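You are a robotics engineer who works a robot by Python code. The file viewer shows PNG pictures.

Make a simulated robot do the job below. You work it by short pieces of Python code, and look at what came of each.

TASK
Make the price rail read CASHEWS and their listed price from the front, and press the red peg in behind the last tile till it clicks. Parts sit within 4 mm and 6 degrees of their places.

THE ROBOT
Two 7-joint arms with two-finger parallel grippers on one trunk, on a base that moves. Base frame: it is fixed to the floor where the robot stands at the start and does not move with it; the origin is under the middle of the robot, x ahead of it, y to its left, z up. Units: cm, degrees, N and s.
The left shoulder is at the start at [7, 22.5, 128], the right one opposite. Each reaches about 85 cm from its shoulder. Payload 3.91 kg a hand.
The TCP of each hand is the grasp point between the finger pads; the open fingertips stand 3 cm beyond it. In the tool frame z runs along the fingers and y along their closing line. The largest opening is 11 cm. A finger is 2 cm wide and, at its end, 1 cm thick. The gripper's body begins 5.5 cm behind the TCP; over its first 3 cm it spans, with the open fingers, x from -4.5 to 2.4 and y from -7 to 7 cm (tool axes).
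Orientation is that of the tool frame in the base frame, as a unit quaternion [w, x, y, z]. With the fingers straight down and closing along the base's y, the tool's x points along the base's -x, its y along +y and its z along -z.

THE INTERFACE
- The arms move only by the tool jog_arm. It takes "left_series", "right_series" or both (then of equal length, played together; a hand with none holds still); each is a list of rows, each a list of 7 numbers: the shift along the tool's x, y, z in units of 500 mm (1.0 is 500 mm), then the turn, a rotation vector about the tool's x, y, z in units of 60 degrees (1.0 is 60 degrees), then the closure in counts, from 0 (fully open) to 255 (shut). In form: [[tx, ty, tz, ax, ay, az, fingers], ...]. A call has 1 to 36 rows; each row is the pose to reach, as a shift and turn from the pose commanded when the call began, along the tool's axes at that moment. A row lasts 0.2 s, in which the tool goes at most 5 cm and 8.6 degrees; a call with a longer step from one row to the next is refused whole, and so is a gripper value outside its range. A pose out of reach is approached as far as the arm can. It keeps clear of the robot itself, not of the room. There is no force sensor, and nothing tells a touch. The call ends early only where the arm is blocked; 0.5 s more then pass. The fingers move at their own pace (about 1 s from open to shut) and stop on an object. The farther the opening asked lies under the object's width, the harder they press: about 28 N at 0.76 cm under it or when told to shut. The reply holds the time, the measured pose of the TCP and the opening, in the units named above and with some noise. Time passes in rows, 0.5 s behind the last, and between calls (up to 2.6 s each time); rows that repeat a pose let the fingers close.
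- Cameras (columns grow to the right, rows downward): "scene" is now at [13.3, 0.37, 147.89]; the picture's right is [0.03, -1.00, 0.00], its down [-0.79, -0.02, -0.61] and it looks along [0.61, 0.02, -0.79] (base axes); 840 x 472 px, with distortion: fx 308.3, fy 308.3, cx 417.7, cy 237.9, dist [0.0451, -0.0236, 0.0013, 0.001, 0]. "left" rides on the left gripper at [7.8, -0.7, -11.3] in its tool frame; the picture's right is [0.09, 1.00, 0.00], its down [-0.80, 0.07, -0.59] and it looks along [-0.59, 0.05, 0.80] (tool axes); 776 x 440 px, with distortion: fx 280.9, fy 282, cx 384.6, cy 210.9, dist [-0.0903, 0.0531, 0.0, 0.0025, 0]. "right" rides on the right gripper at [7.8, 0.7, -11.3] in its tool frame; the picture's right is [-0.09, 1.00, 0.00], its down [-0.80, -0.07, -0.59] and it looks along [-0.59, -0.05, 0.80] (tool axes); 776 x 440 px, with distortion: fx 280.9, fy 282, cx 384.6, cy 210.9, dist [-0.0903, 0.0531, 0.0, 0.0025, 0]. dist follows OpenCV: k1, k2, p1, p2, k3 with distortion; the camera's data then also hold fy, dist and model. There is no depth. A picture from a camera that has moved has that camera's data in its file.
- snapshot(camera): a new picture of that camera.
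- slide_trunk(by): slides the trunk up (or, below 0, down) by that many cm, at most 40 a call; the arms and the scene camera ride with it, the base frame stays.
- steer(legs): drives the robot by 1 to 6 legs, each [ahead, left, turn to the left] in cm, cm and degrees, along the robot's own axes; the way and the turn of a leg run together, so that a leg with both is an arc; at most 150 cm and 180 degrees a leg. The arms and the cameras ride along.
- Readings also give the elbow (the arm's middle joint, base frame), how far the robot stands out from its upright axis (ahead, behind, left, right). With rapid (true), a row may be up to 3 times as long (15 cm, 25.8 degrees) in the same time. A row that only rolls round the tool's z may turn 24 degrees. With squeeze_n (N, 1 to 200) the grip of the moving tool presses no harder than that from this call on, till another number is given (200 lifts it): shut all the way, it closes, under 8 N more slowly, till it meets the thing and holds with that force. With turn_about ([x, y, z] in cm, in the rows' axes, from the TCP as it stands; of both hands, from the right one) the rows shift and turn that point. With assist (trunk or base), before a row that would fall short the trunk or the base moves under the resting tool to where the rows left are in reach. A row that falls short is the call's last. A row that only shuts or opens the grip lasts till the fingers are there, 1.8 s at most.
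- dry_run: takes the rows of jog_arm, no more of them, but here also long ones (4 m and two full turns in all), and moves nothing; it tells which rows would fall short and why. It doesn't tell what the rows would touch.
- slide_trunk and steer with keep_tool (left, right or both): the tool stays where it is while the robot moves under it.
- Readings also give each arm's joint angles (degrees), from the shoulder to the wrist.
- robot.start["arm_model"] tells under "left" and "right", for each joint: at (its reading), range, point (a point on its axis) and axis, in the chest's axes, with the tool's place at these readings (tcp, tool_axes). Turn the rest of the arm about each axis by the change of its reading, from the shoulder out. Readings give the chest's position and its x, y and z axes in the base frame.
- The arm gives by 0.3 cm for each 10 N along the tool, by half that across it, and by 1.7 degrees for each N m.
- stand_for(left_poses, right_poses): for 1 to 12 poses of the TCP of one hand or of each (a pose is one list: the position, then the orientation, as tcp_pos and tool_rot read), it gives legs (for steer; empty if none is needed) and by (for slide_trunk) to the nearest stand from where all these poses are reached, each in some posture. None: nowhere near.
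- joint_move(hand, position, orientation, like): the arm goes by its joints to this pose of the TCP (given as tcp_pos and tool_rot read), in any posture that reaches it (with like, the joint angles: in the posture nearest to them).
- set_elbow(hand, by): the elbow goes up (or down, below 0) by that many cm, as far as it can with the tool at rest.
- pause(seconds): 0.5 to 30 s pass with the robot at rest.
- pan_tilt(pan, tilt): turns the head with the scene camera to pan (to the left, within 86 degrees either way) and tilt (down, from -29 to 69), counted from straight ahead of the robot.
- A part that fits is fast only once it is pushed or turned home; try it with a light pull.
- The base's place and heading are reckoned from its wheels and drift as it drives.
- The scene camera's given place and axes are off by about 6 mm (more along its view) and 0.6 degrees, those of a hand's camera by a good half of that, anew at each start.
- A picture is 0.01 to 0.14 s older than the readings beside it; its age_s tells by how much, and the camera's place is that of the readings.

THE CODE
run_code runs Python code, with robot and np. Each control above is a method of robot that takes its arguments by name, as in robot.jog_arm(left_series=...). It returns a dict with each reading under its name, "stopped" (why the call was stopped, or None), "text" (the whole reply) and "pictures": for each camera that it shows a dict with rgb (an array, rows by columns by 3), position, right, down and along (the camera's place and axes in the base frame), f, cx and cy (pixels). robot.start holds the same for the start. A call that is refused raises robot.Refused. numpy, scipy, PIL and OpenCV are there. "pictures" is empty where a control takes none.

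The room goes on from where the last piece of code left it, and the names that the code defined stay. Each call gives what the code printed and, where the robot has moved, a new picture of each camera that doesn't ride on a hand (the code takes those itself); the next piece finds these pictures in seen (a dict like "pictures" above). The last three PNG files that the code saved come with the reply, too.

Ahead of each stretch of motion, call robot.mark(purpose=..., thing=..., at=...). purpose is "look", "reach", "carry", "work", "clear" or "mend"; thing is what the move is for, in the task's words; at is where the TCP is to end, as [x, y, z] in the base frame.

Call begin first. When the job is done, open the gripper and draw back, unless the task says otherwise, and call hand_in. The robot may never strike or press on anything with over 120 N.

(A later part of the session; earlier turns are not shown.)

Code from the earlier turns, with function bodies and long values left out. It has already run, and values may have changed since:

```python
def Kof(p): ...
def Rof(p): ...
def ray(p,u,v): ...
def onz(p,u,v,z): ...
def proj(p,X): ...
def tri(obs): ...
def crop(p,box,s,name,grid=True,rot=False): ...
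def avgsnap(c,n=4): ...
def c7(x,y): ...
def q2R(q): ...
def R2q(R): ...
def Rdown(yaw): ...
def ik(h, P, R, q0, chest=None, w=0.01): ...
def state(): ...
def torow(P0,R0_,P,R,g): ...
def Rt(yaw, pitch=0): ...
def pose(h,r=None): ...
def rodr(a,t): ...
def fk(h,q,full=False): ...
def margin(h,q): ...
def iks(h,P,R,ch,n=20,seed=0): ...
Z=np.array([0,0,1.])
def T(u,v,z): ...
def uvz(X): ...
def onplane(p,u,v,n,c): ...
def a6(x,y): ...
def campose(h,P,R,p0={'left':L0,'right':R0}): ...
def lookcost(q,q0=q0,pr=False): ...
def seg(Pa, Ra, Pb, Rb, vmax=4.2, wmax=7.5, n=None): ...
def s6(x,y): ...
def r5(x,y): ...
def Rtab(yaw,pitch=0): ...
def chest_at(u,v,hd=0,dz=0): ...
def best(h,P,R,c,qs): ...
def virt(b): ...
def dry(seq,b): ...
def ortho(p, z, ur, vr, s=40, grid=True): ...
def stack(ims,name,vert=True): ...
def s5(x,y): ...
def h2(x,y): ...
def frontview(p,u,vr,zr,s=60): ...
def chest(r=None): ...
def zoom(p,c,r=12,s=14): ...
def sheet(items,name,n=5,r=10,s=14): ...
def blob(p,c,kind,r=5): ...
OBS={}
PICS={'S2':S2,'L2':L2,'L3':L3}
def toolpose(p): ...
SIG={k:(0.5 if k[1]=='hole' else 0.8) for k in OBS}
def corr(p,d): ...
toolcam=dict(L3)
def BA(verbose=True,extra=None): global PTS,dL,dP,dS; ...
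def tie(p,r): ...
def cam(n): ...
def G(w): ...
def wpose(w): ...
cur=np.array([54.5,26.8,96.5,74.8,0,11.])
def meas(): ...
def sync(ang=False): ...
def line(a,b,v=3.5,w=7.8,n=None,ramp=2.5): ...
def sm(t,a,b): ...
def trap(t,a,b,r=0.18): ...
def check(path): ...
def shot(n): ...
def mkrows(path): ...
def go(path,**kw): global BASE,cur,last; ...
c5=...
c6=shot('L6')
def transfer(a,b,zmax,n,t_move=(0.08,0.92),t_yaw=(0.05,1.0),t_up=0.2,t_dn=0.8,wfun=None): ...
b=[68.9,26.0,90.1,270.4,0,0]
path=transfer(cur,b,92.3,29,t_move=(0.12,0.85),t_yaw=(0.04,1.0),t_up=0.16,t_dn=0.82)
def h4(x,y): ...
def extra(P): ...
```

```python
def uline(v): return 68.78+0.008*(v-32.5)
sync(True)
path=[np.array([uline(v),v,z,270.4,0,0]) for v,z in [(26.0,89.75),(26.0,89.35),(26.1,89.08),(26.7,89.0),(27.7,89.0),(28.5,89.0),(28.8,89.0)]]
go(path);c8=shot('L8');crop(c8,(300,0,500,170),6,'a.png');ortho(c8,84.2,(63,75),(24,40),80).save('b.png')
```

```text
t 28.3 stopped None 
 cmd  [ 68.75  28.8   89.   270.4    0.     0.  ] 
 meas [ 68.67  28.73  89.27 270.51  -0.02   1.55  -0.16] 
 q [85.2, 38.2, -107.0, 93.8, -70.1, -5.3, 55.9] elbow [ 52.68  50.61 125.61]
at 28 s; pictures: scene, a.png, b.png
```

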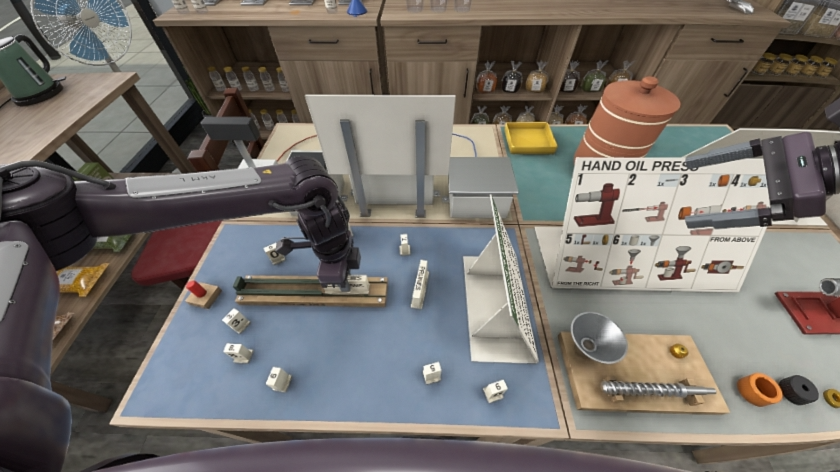

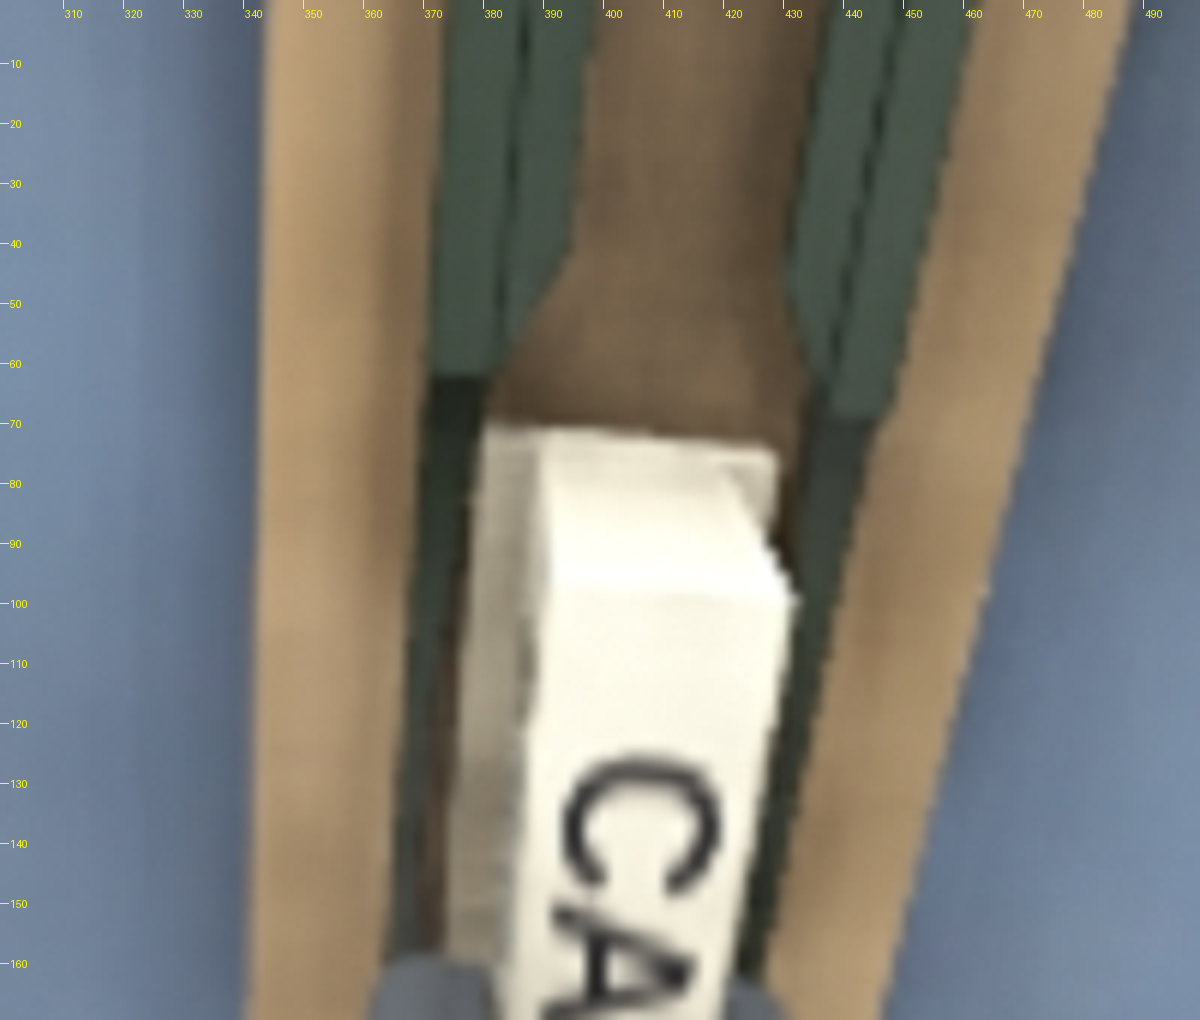

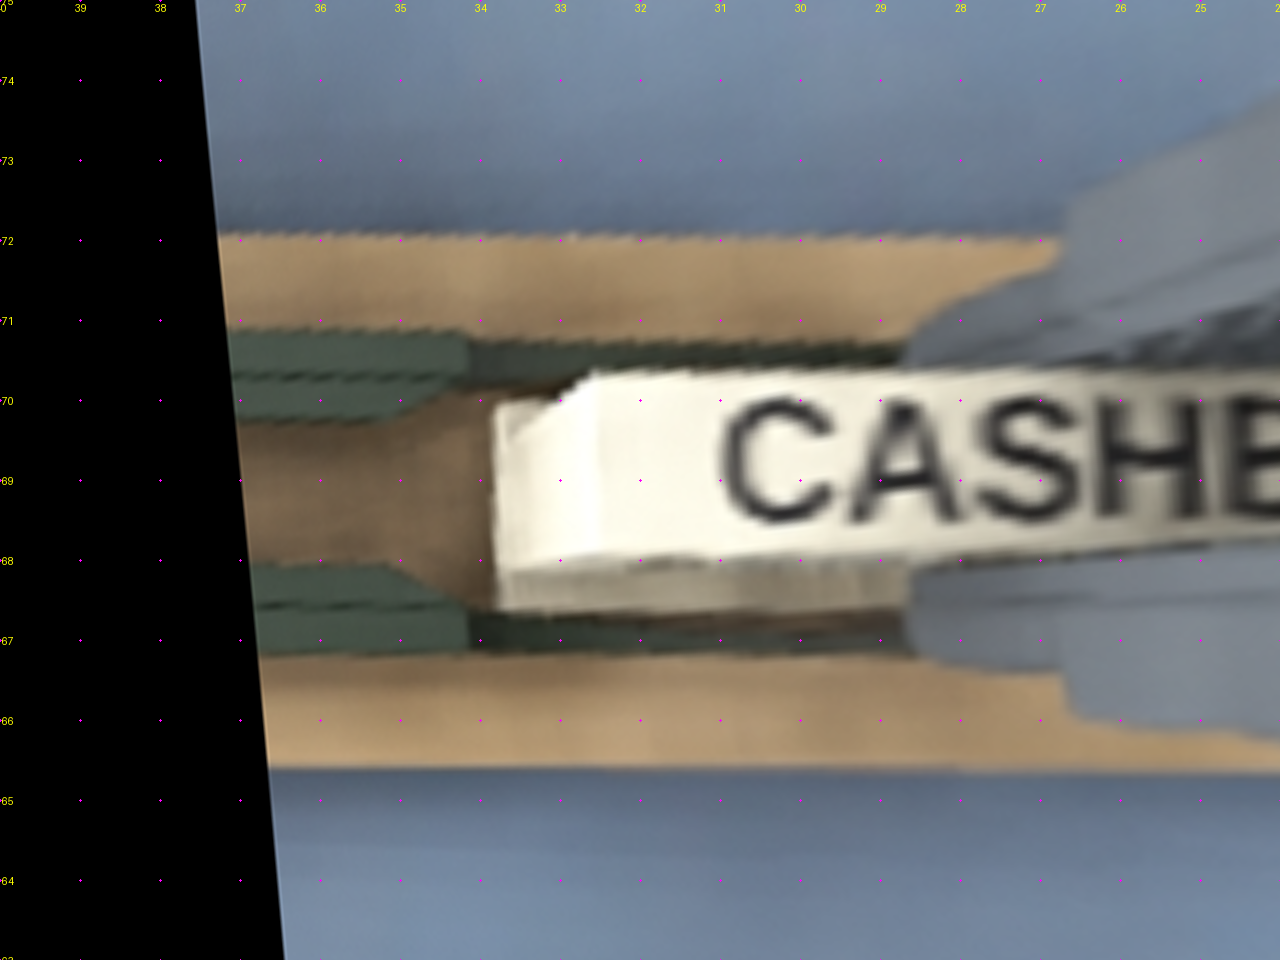

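```python
stack([ortho(cam('L2'),83.9,(63,75),(44,58),70),ortho(cam('S2'),83.9,(63,75),(44,58),70)],'a.png',False)
stack([ortho(cam('L2'),84.8,(63,75),(44,58),70),ortho(cam('S2'),84.8,(63,75),(44,58),70)],'b.png',False)
print(uvz(cam('L2')['position']),uvz(cam('S2')['position']))
```

```text
[ 52.49  42.74 121.63] [ 34.73  11.71 147.46]
at 28 s; pictures: a.png, b.png
```

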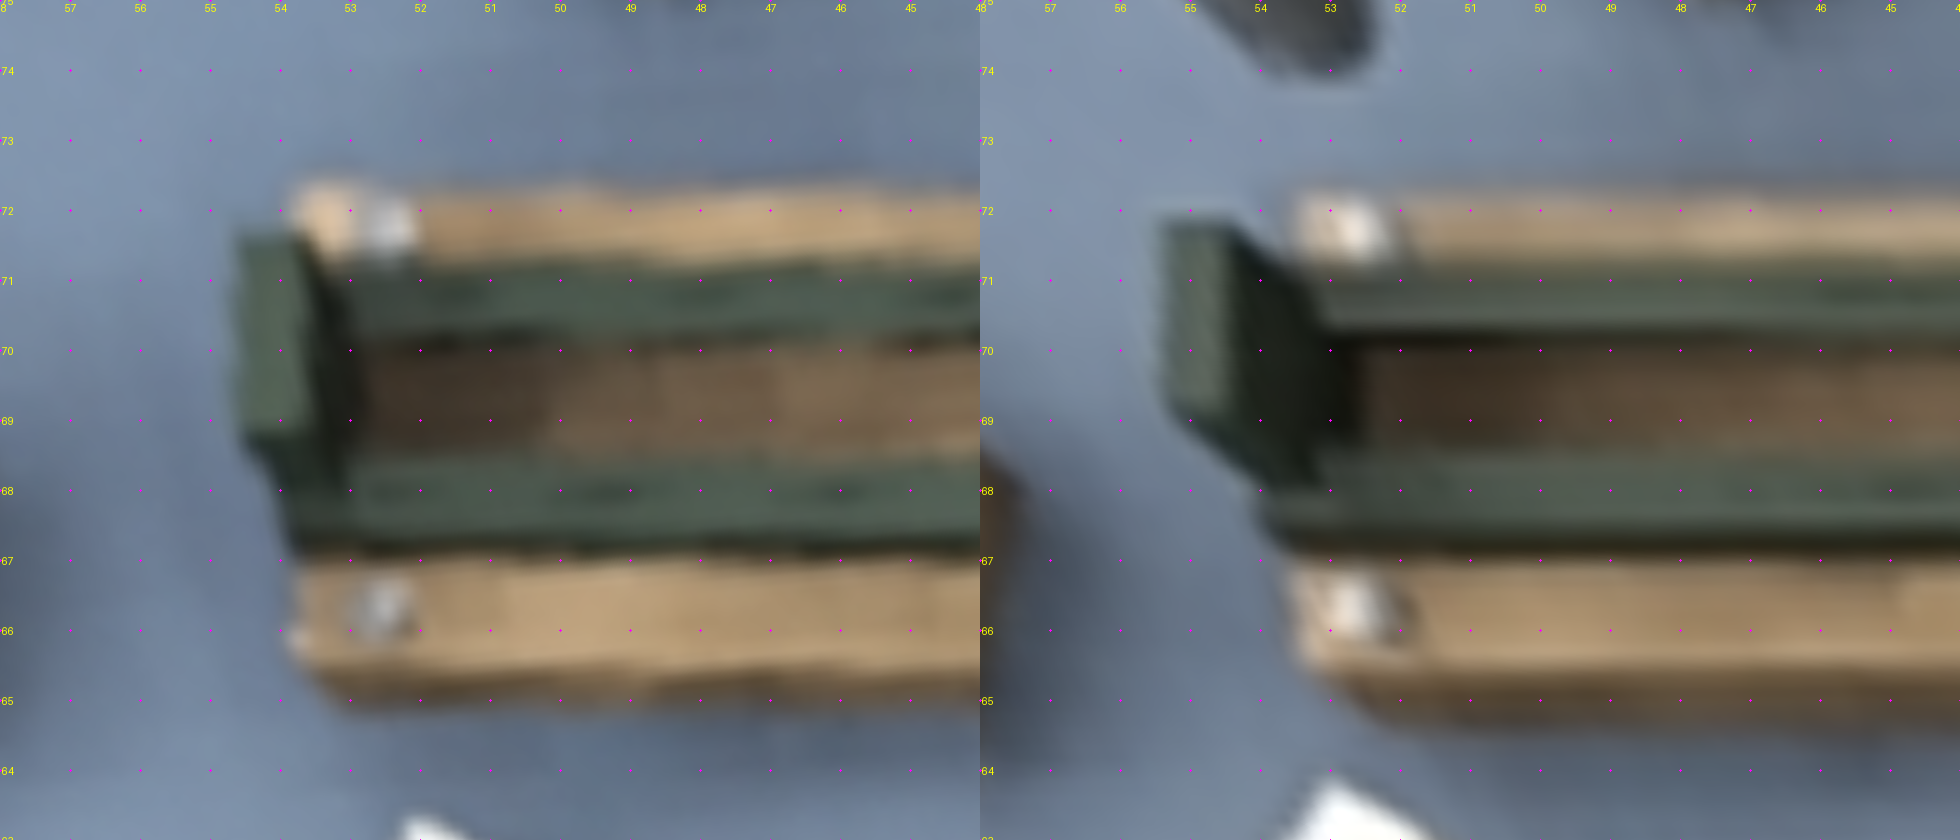

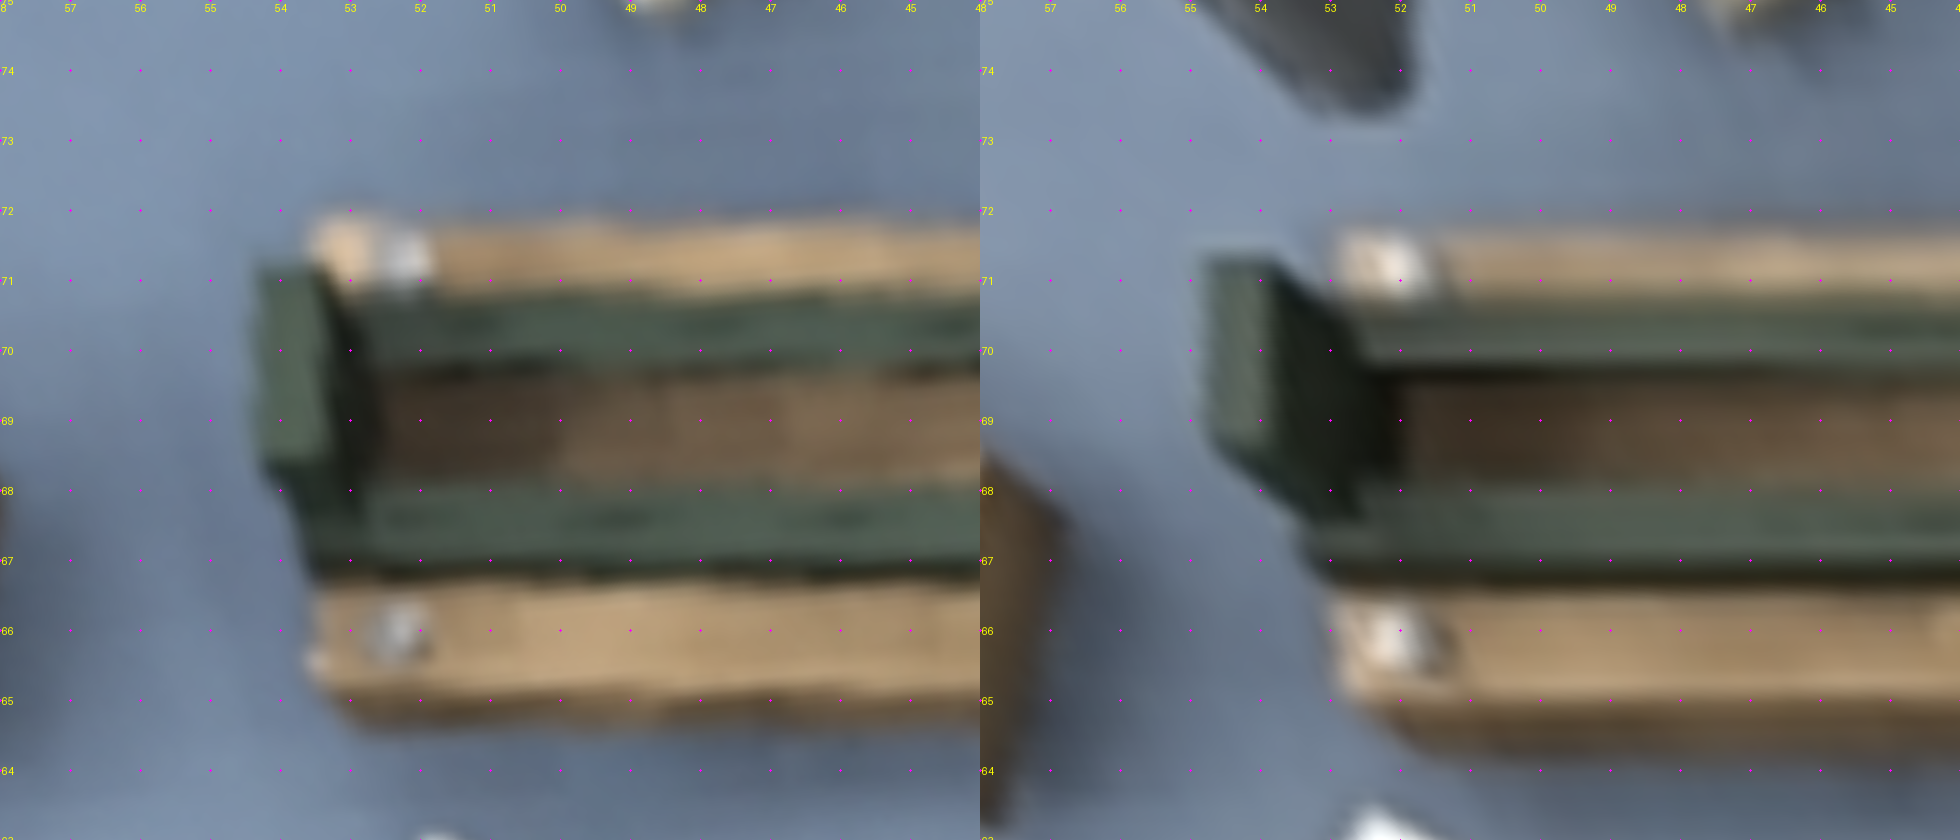

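```python
def uline(v): return 68.78+0.006*(v-32.5)
vs=[28.85,29.2,29.8,30.6,31.8,33.4,35.4,37.5,39.6,41.7,43.6,45.2,46.4,47.1,47.55,47.8]
path=[np.array([uline(v)+0.06,v,88.85,270.3,0,0]) for v in vs]
robot.mark(purpose='carry',thing='CASHEWS tile',at=[float(x) for x in T(68.87,47.7,89.0)])
if check(path):
    go(path);c9=shot('L9');crop(c9,(300,0,500,170),6,'a.png');S9=avgsnap('scene');crop(S9,(215,240,405,320),8,'b.png')
```

```text
16 rows, max step [2.1 0.1] every row is in reach
t 31.8 stopped None 
 cmd  [ 68.93  47.8   88.85 270.3    0.     0.  ] 
 meas [ 68.75  47.56  89.2  270.41  -0.12   1.55  -0.23] 
 q [88.3, 60.4, -111.2, 89.2, -67.0, -0.7, 29.4] elbow [ 44.71  58.47 126.76]
at 32 s; pictures: scene, a.png, b.png
```

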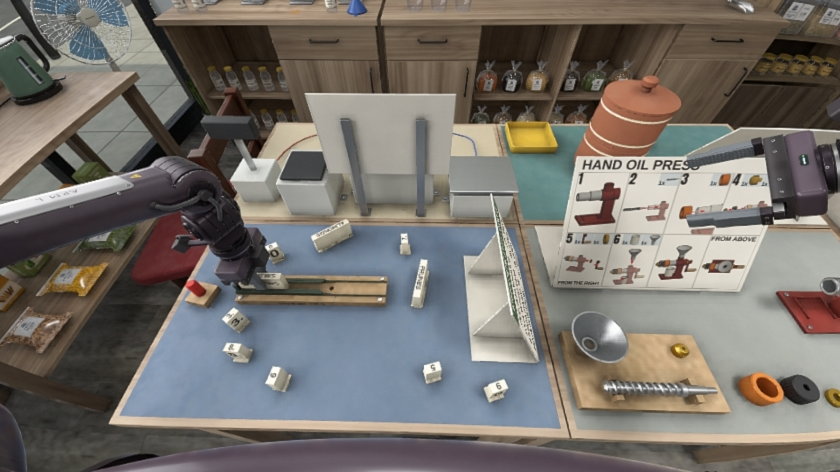

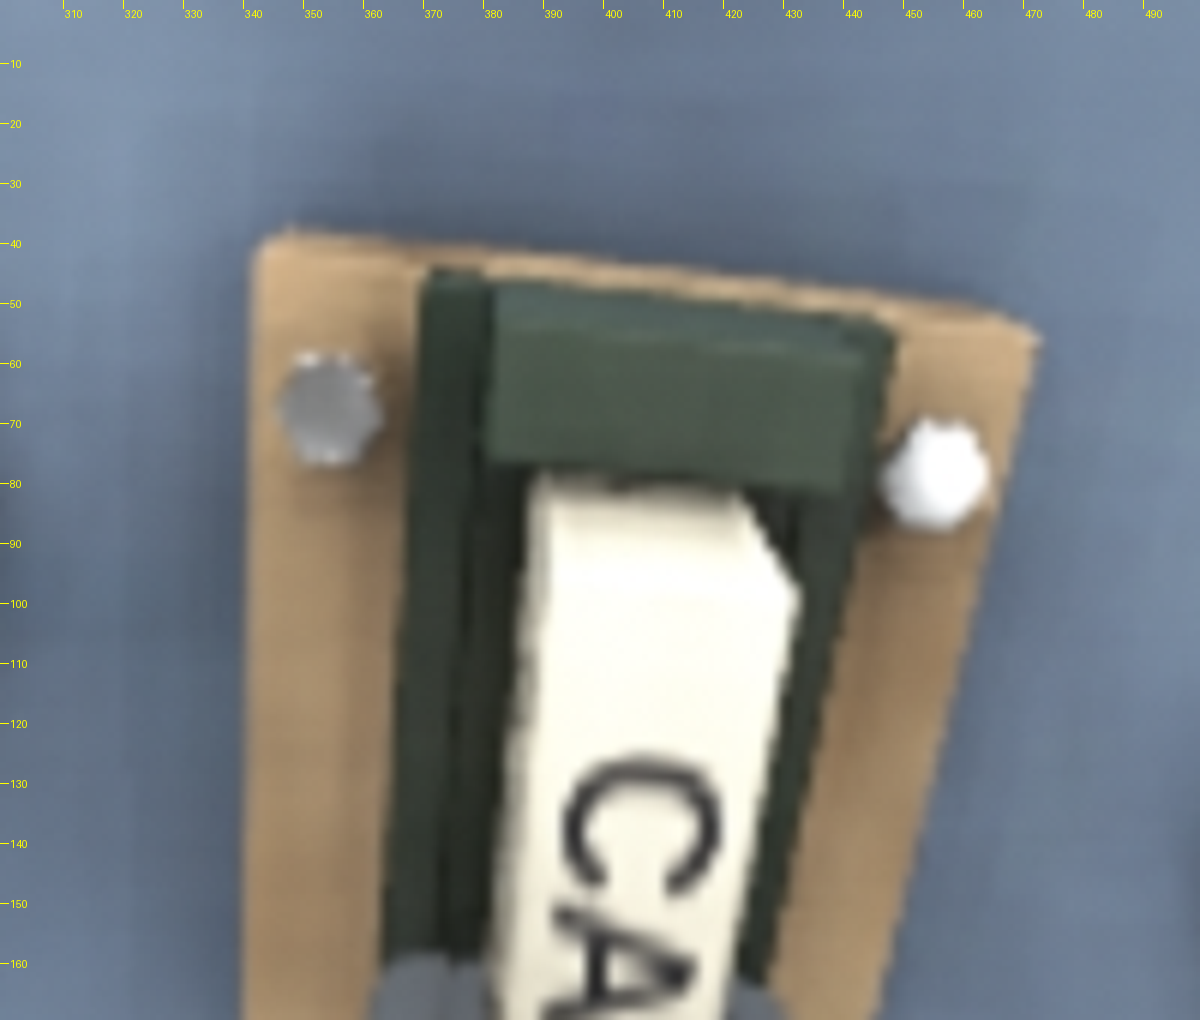

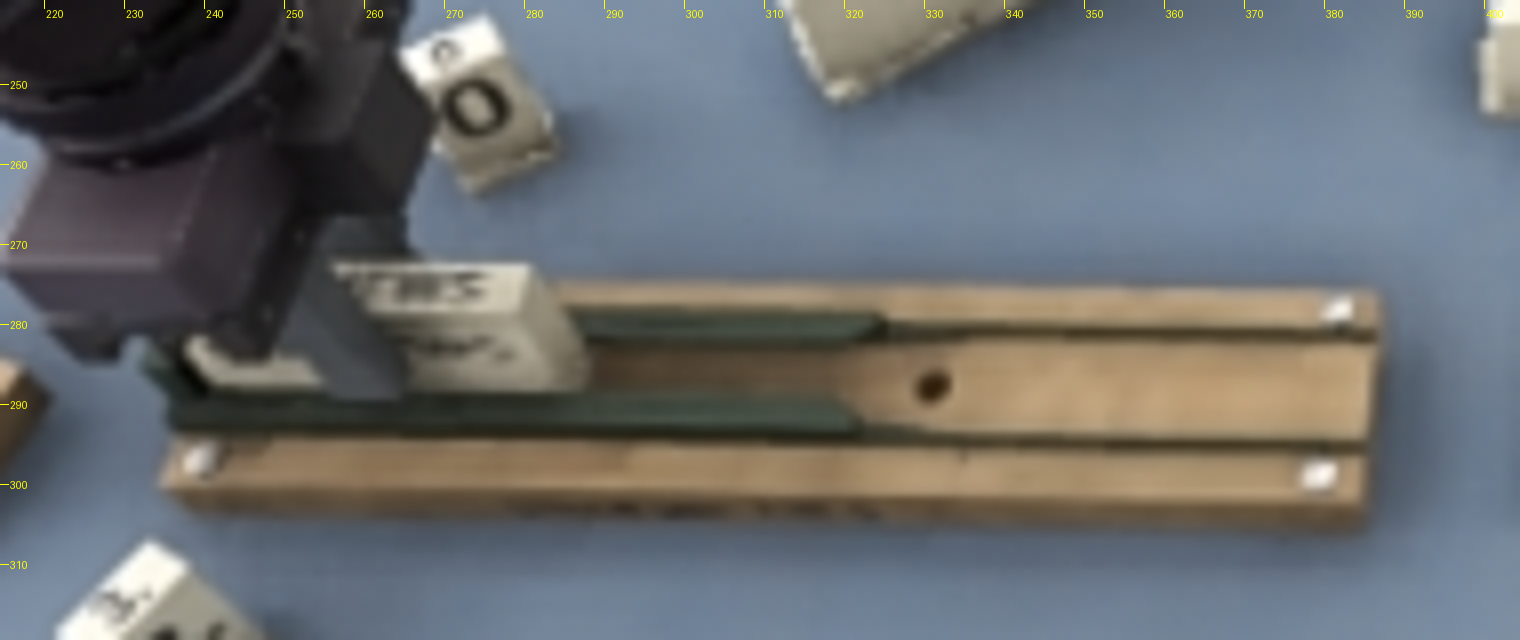

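```python
def h6(x,y): return (300+x/6-.5,y/6-.5)
OBS['L9','sFL']=h6(330,408);OBS['L9','sBL']=h6(936,474)
BA(False,extra);c9=cam('L9')
for n in ['sFL','sBL','sFR','sBR','hole']: print(n,uvz(PTS[n]))
print('stop inner top edge',uvz(onz(c9,*h6(486,460),87.0)),uvz(onz(c9,*h6(842,495),87.0)))
print('tile top end',uvz(onz(c9,*h6(548,582),89.3)),uvz(onz(c9,*h6(798,600),89.3)))
o=ortho(cam('L2'),87.3,(50,64),(43,55),60);o.save('b.png')
a=cur.copy();a[2]=89.0;a[1]=47.65
b=[54.1,47.9,92.0,268,0,4.5]
path=[np.r_[cur[:5],4.5]]+[np.r_[a[:2],z,a[3:5],4.5] for z in (89.8,91.6,93.2)]+[np.array(w) for w in [[68.0,47.7,93.9,270.2,0,4.5],[65.5,47.7,94,269.8,0,4.5],[62,47.8,94,269.2,0,4.5],[58.5,47.85,93.5,268.7,0,4.5],[55.8,47.9,92.8,268.3,0,4.5],[54.5,47.9,92.2,268,0,4.5],b]]
if check(path):
    robot.mark(purpose='clear',thing='CASHEWS tile',at=[float(x) for x in T(68.9,47.7,93.2)])
    go(path[:1])
    robot.mark(purpose='reach',thing='8. tile',at=[float(x) for x in T(54.1,47.9,87.4)])
    go(path[1:]);c10=shot('L10');crop(c10,(230,0,560,260),4,'a.png');ortho(c10,87.3,(48,64),(41,55),60).save('c.png')
```

```text
sFL [66.13 52.6  84.  ]
sBL [71.53 52.58 84.  ]
sFR [66.09 21.13 84.  ]
sBR [71.49 21.13 83.99]
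hole [68.76 32.58 83.87]
stop inner top edge [67.52 52.83 87.  ] [70.12 52.85 87.  ]
tile top end [67.96 52.57 89.3 ] [69.51 52.61 89.3 ]
11 rows, max step [3.5 0.6] every row is in reach
t 32.8 stopped None 
 cmd  [ 68.93  47.8   88.85 270.3    0.     4.5 ] 
 meas [ 68.56  47.71  88.82 270.41  -0.11   4.42   0.34] 
 q [88.0, 60.3, -111.4, 88.8, -67.0, -0.5, 29.1] elbow [ 44.78  58.89 126.69]
t 35.3 stopped None 
 cmd  [ 54.1  47.9  92.  268.    0.    4.5] 
 meas [ 53.95  48.05  91.99 268.28   0.05   4.42   0.32] 
 q [91.3, 87.2, -111.5, 121.8, -72.7, -10.3, 31.4] elbow [ 31.34  63.6  127.22]
at 35 s; pictures: scene, b.png, a.png, c.png
```

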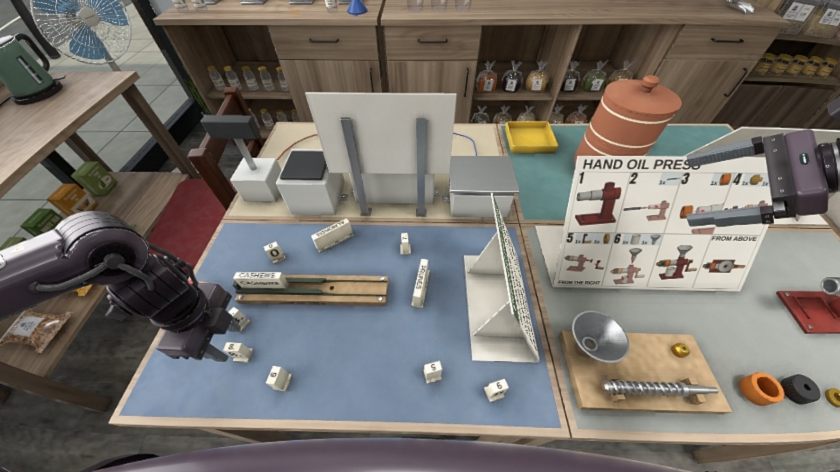

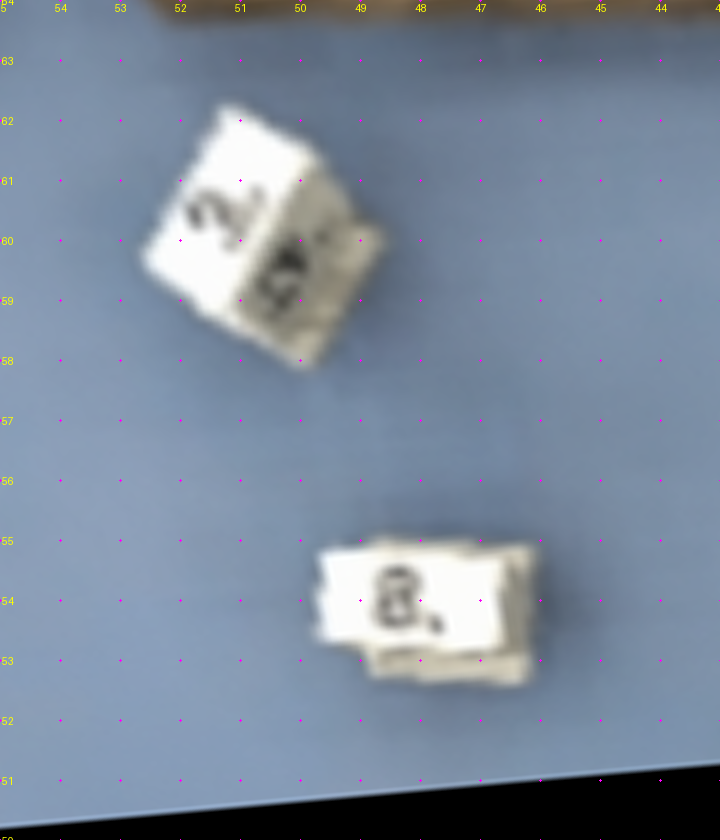

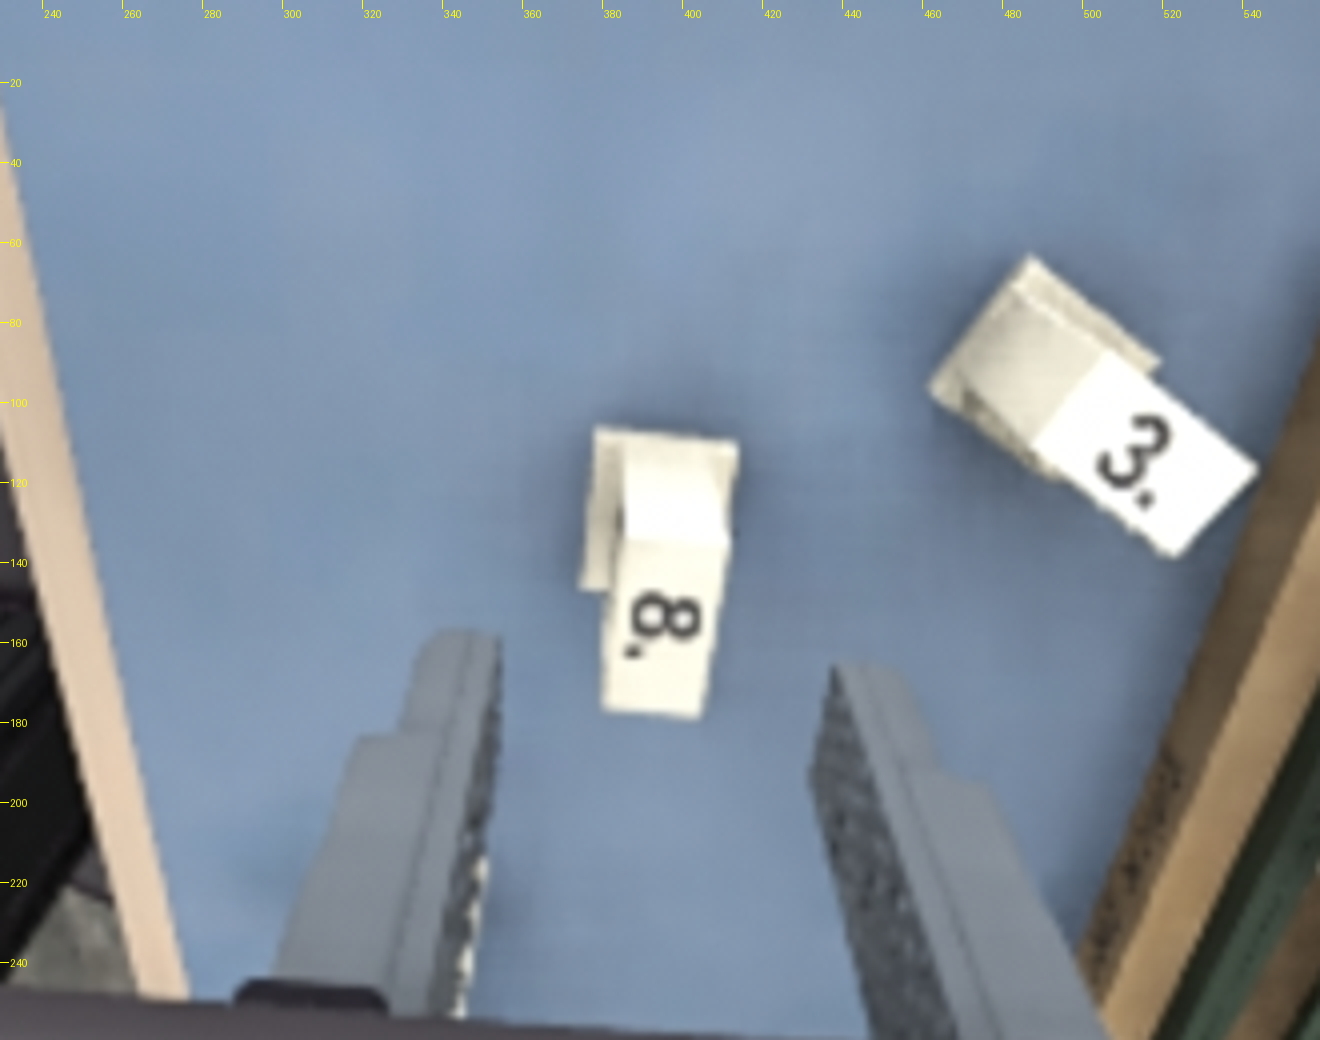

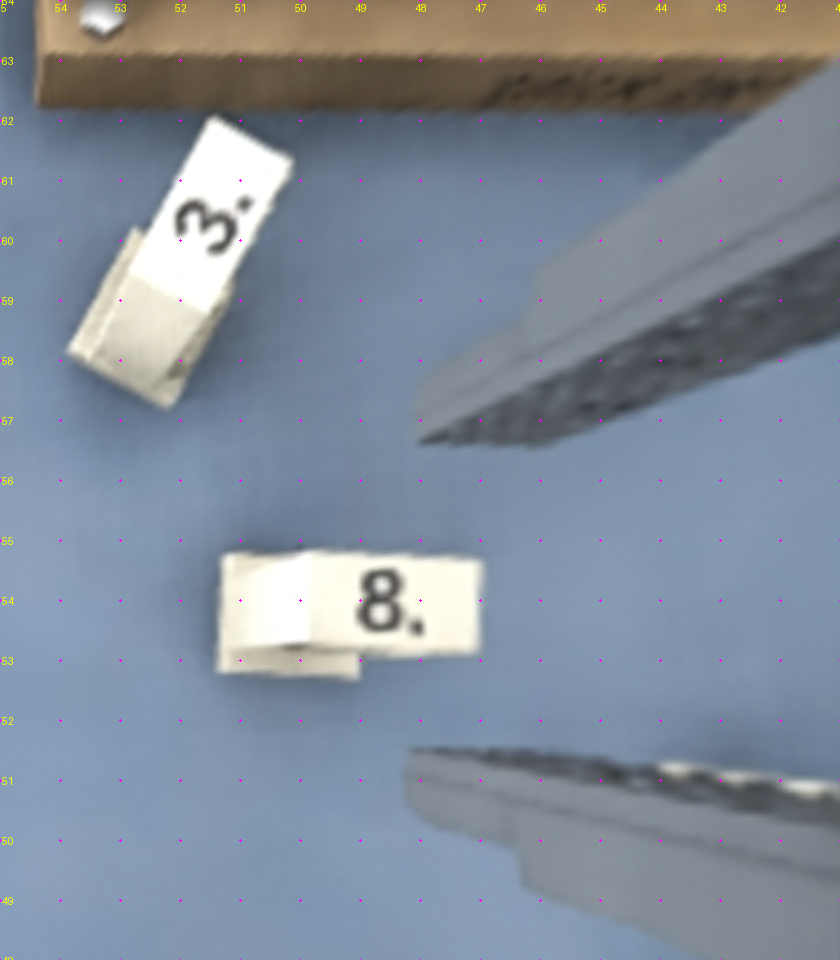

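```python
sync(True)
b=np.array([54.0,48.15,87.35,267.4,0,4.5]);path=line(cur,b,n=4);path.append(np.r_[b[:5],0])
if check(path):
    go(path);c11=shot('L11');crop(c11,(280,40,520,260),5,'a.png')
```

```text
5 rows, max step [1.5 0.3] every row is in reach
t 37.4 stopped None 
 cmd  [ 54.    48.15  87.35 267.4    0.     0.  ] 
 meas [ 54.    48.08  87.44 267.39  -0.26   1.52   0.38] 
 q [84.5, 83.2, -114.7, 116.3, -62.9, -13.6, 27.6] elbow [ 33.66  63.29 127.15]
at 37 s; pictures: scene, a.png
```

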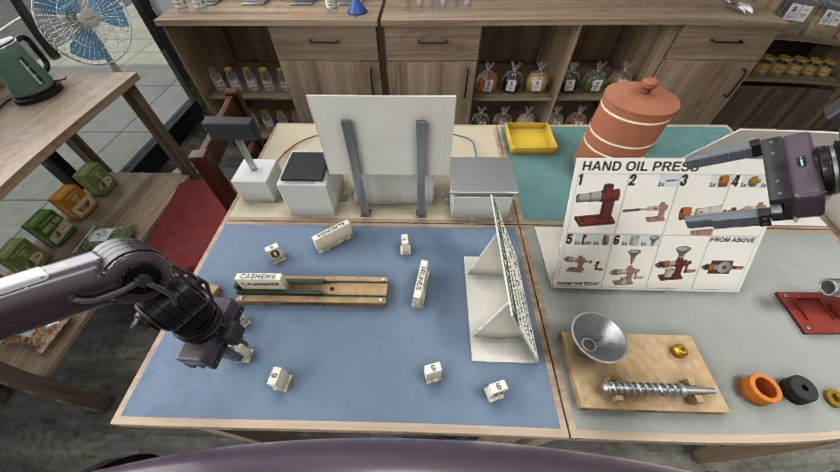

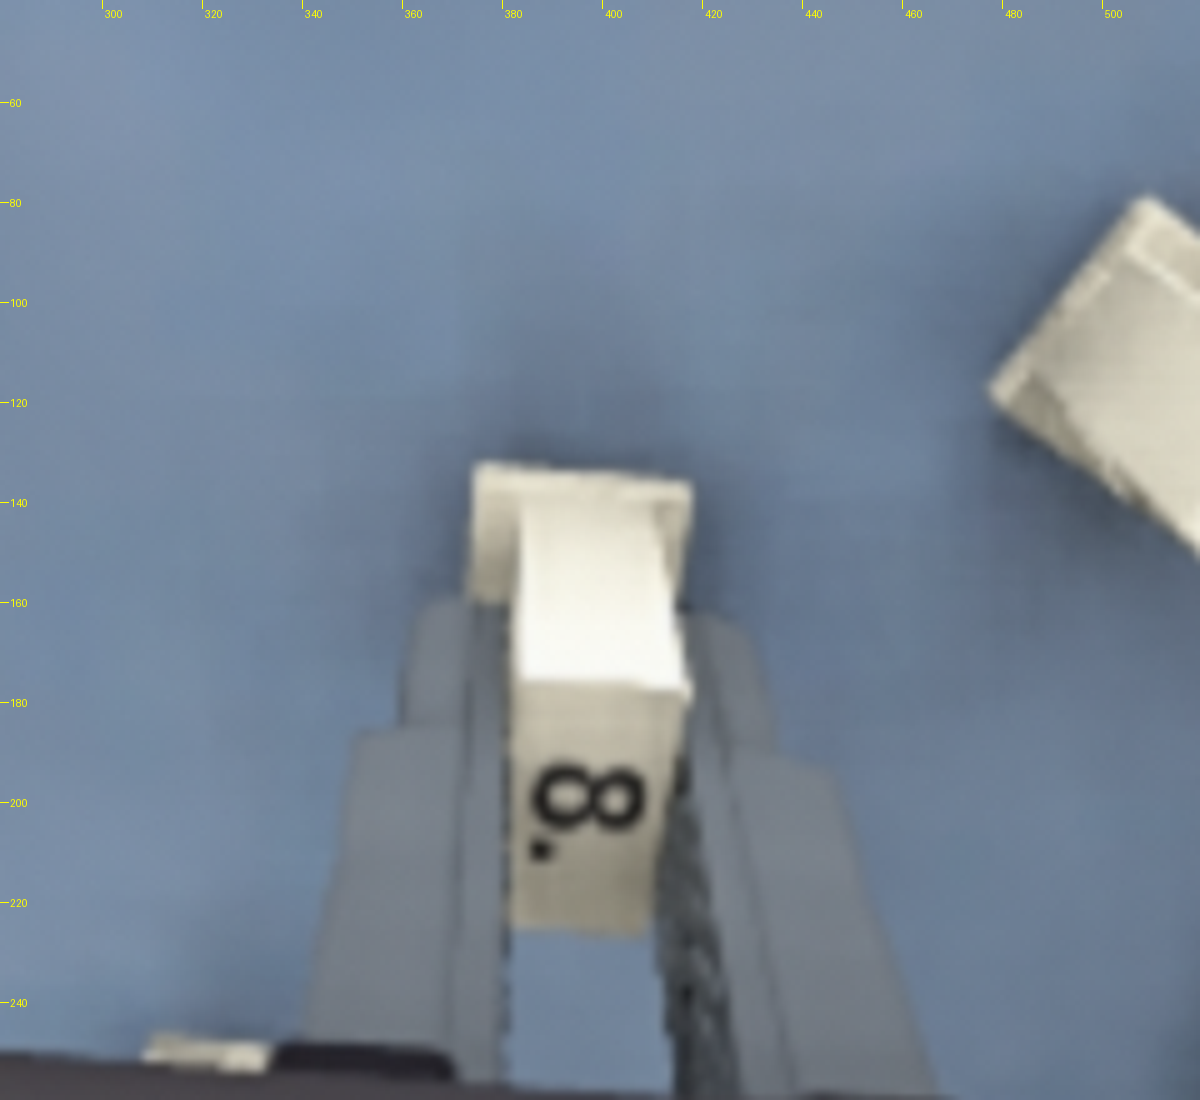

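```python
def h5(x,y): return (280+x/5-.5,40+y/5-.5)
tc=corr(toolcam,dL)
def intool(pxs,z): return [onplane(tc,*xy,Z,z).round(2).tolist() for xy in pxs]
zg=meas()[2]
print('top',intool([h5(517,680),h5(690,688),h5(510,928),h5(650,938)],zg-87.2),'foot',intool([h5(476,461),h5(692,483)],zg-82.05))
b=[68.8,29.5,zg+2.0+0.6,270.2,0,0]
path=transfer(cur,b,92.3,14,t_move=(0.12,0.93),t_yaw=(0.1,0.9),t_up=0.3,t_dn=0.7)
robot.mark(purpose='carry',thing='8. tile',at=[float(x) for x in T(68.8,41.3,zg+2)])
if check(path):
    go(path);c12=shot('L12');crop(c12,(280,0,520,220),5,'a.png');ortho(c12,84.6,(63,75),(24,40),80).save('b.png')
```

```text
top [[1.52, -0.77, 0.24], [1.58, 0.78, 0.24], [-1.31, -0.6, 0.24], [-1.31, 0.83, 0.24]] foot [[1.6, -1.32, 5.39], [1.57, 1.28, 5.39]]
14 rows, max step [3.1 0.3] every row is in reach
t 40.5 stopped None 
 cmd  [ 68.8   29.5   90.04 270.2    0.     0.  ] 
 meas [ 68.67  29.3   89.93 270.    -0.11   1.52   0.35] 
 q [87.3, 39.0, -108.2, 94.7, -70.5, -3.6, 55.6] elbow [ 52.48  51.04 126.38]
at 41 s; pictures: scene, a.png, b.png
```

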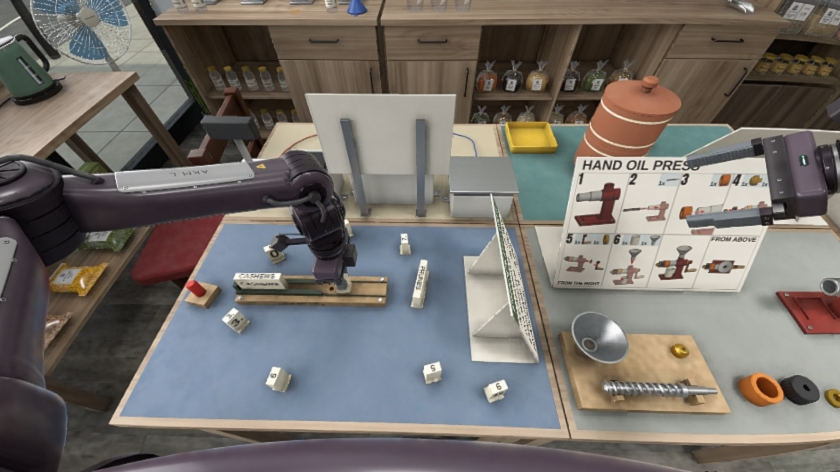

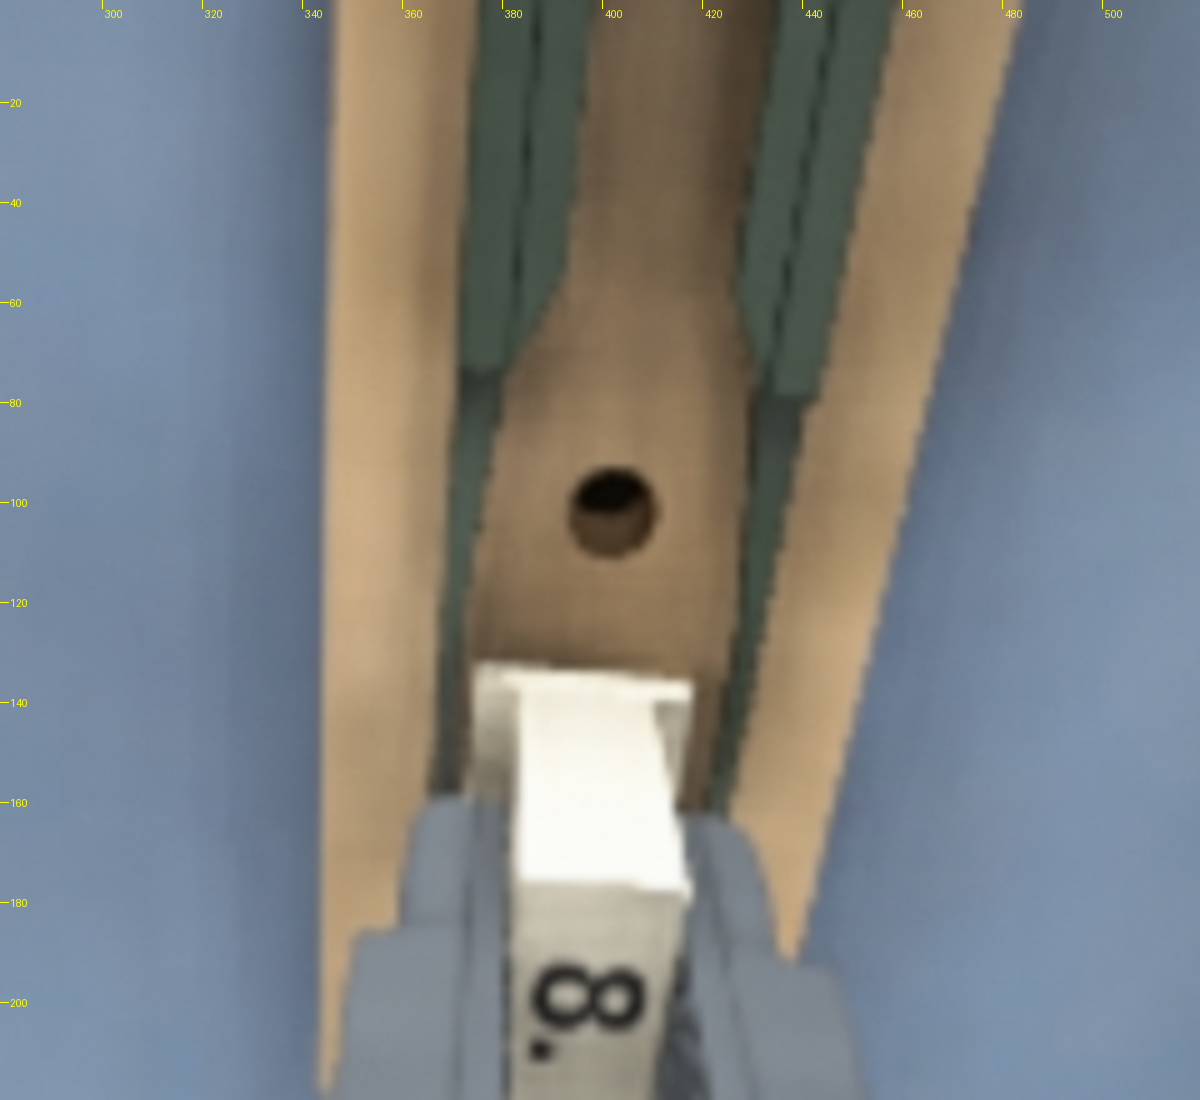

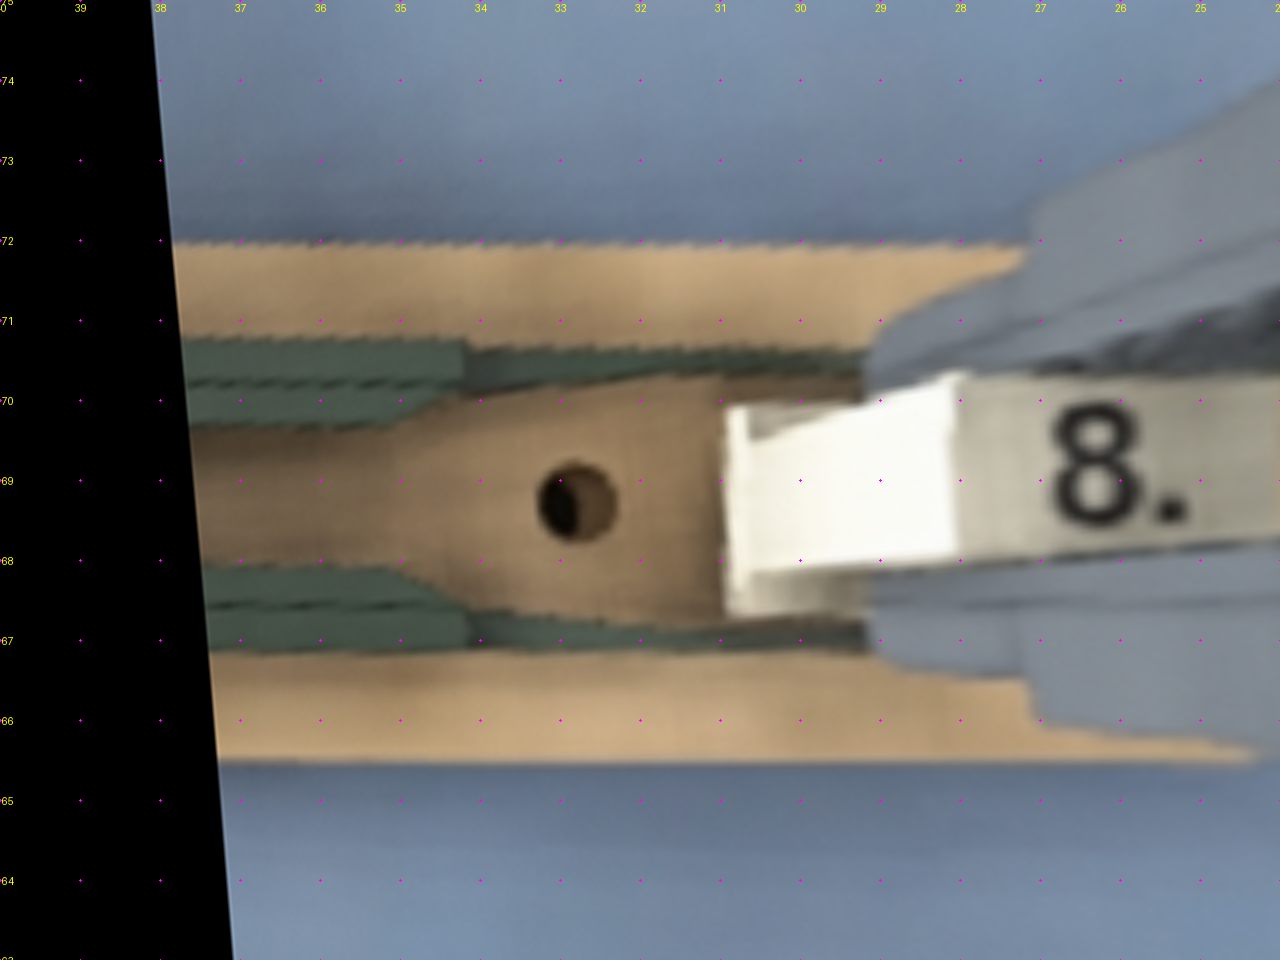

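```python
OBS['L12','hole']=(280+613/5-.5,512/5-.5)
sync()
def slide(v0,v1,z,du,yaw,pit,z0):
    p=[[uline(v0)+du,v0,z0-0.6*(z0-z),yaw,pit,0],[uline(v0)+du,v0+0.15,z,yaw,pit,0]]
    L=v1-v0-0.15;n=int(np.ceil(L/1.5))+3
    k=np.minimum(np.minimum(np.arange(2,n+2)/4,np.arange(n,0,-1)/5),1);s=np.cumsum(k)/k.sum()
    return [np.array(x,float) for x in p+[[uline(v0+0.15+L*t)+du,v0+0.15+L*t,z,yaw,pit,0] for t in s]]
path=slide(cur[1],41.55,zg+1.83,0.04,270.3,0,cur[2])
if check(path):
    go(path);c13=shot('L13');crop(c13,(280,0,520,240),5,'a.png');crop(avgsnap('scene'),(215,240,405,320),8,'b.png')
```

```text
14 rows, max step [1.3 0.1] every row is in reach
t 43.6 stopped None 
 cmd  [ 68.87  41.55  89.27 270.3    0.     0.  ] 
 meas [ 68.91  40.91  89.55 270.25   0.21   1.52   0.3 ] 
 q [89.2, 53.8, -112.0, 93.0, -67.2, -1.3, 39.3] elbow [ 47.23  56.46 127.07]
at 44 s; pictures: scene, a.png, b.png
```

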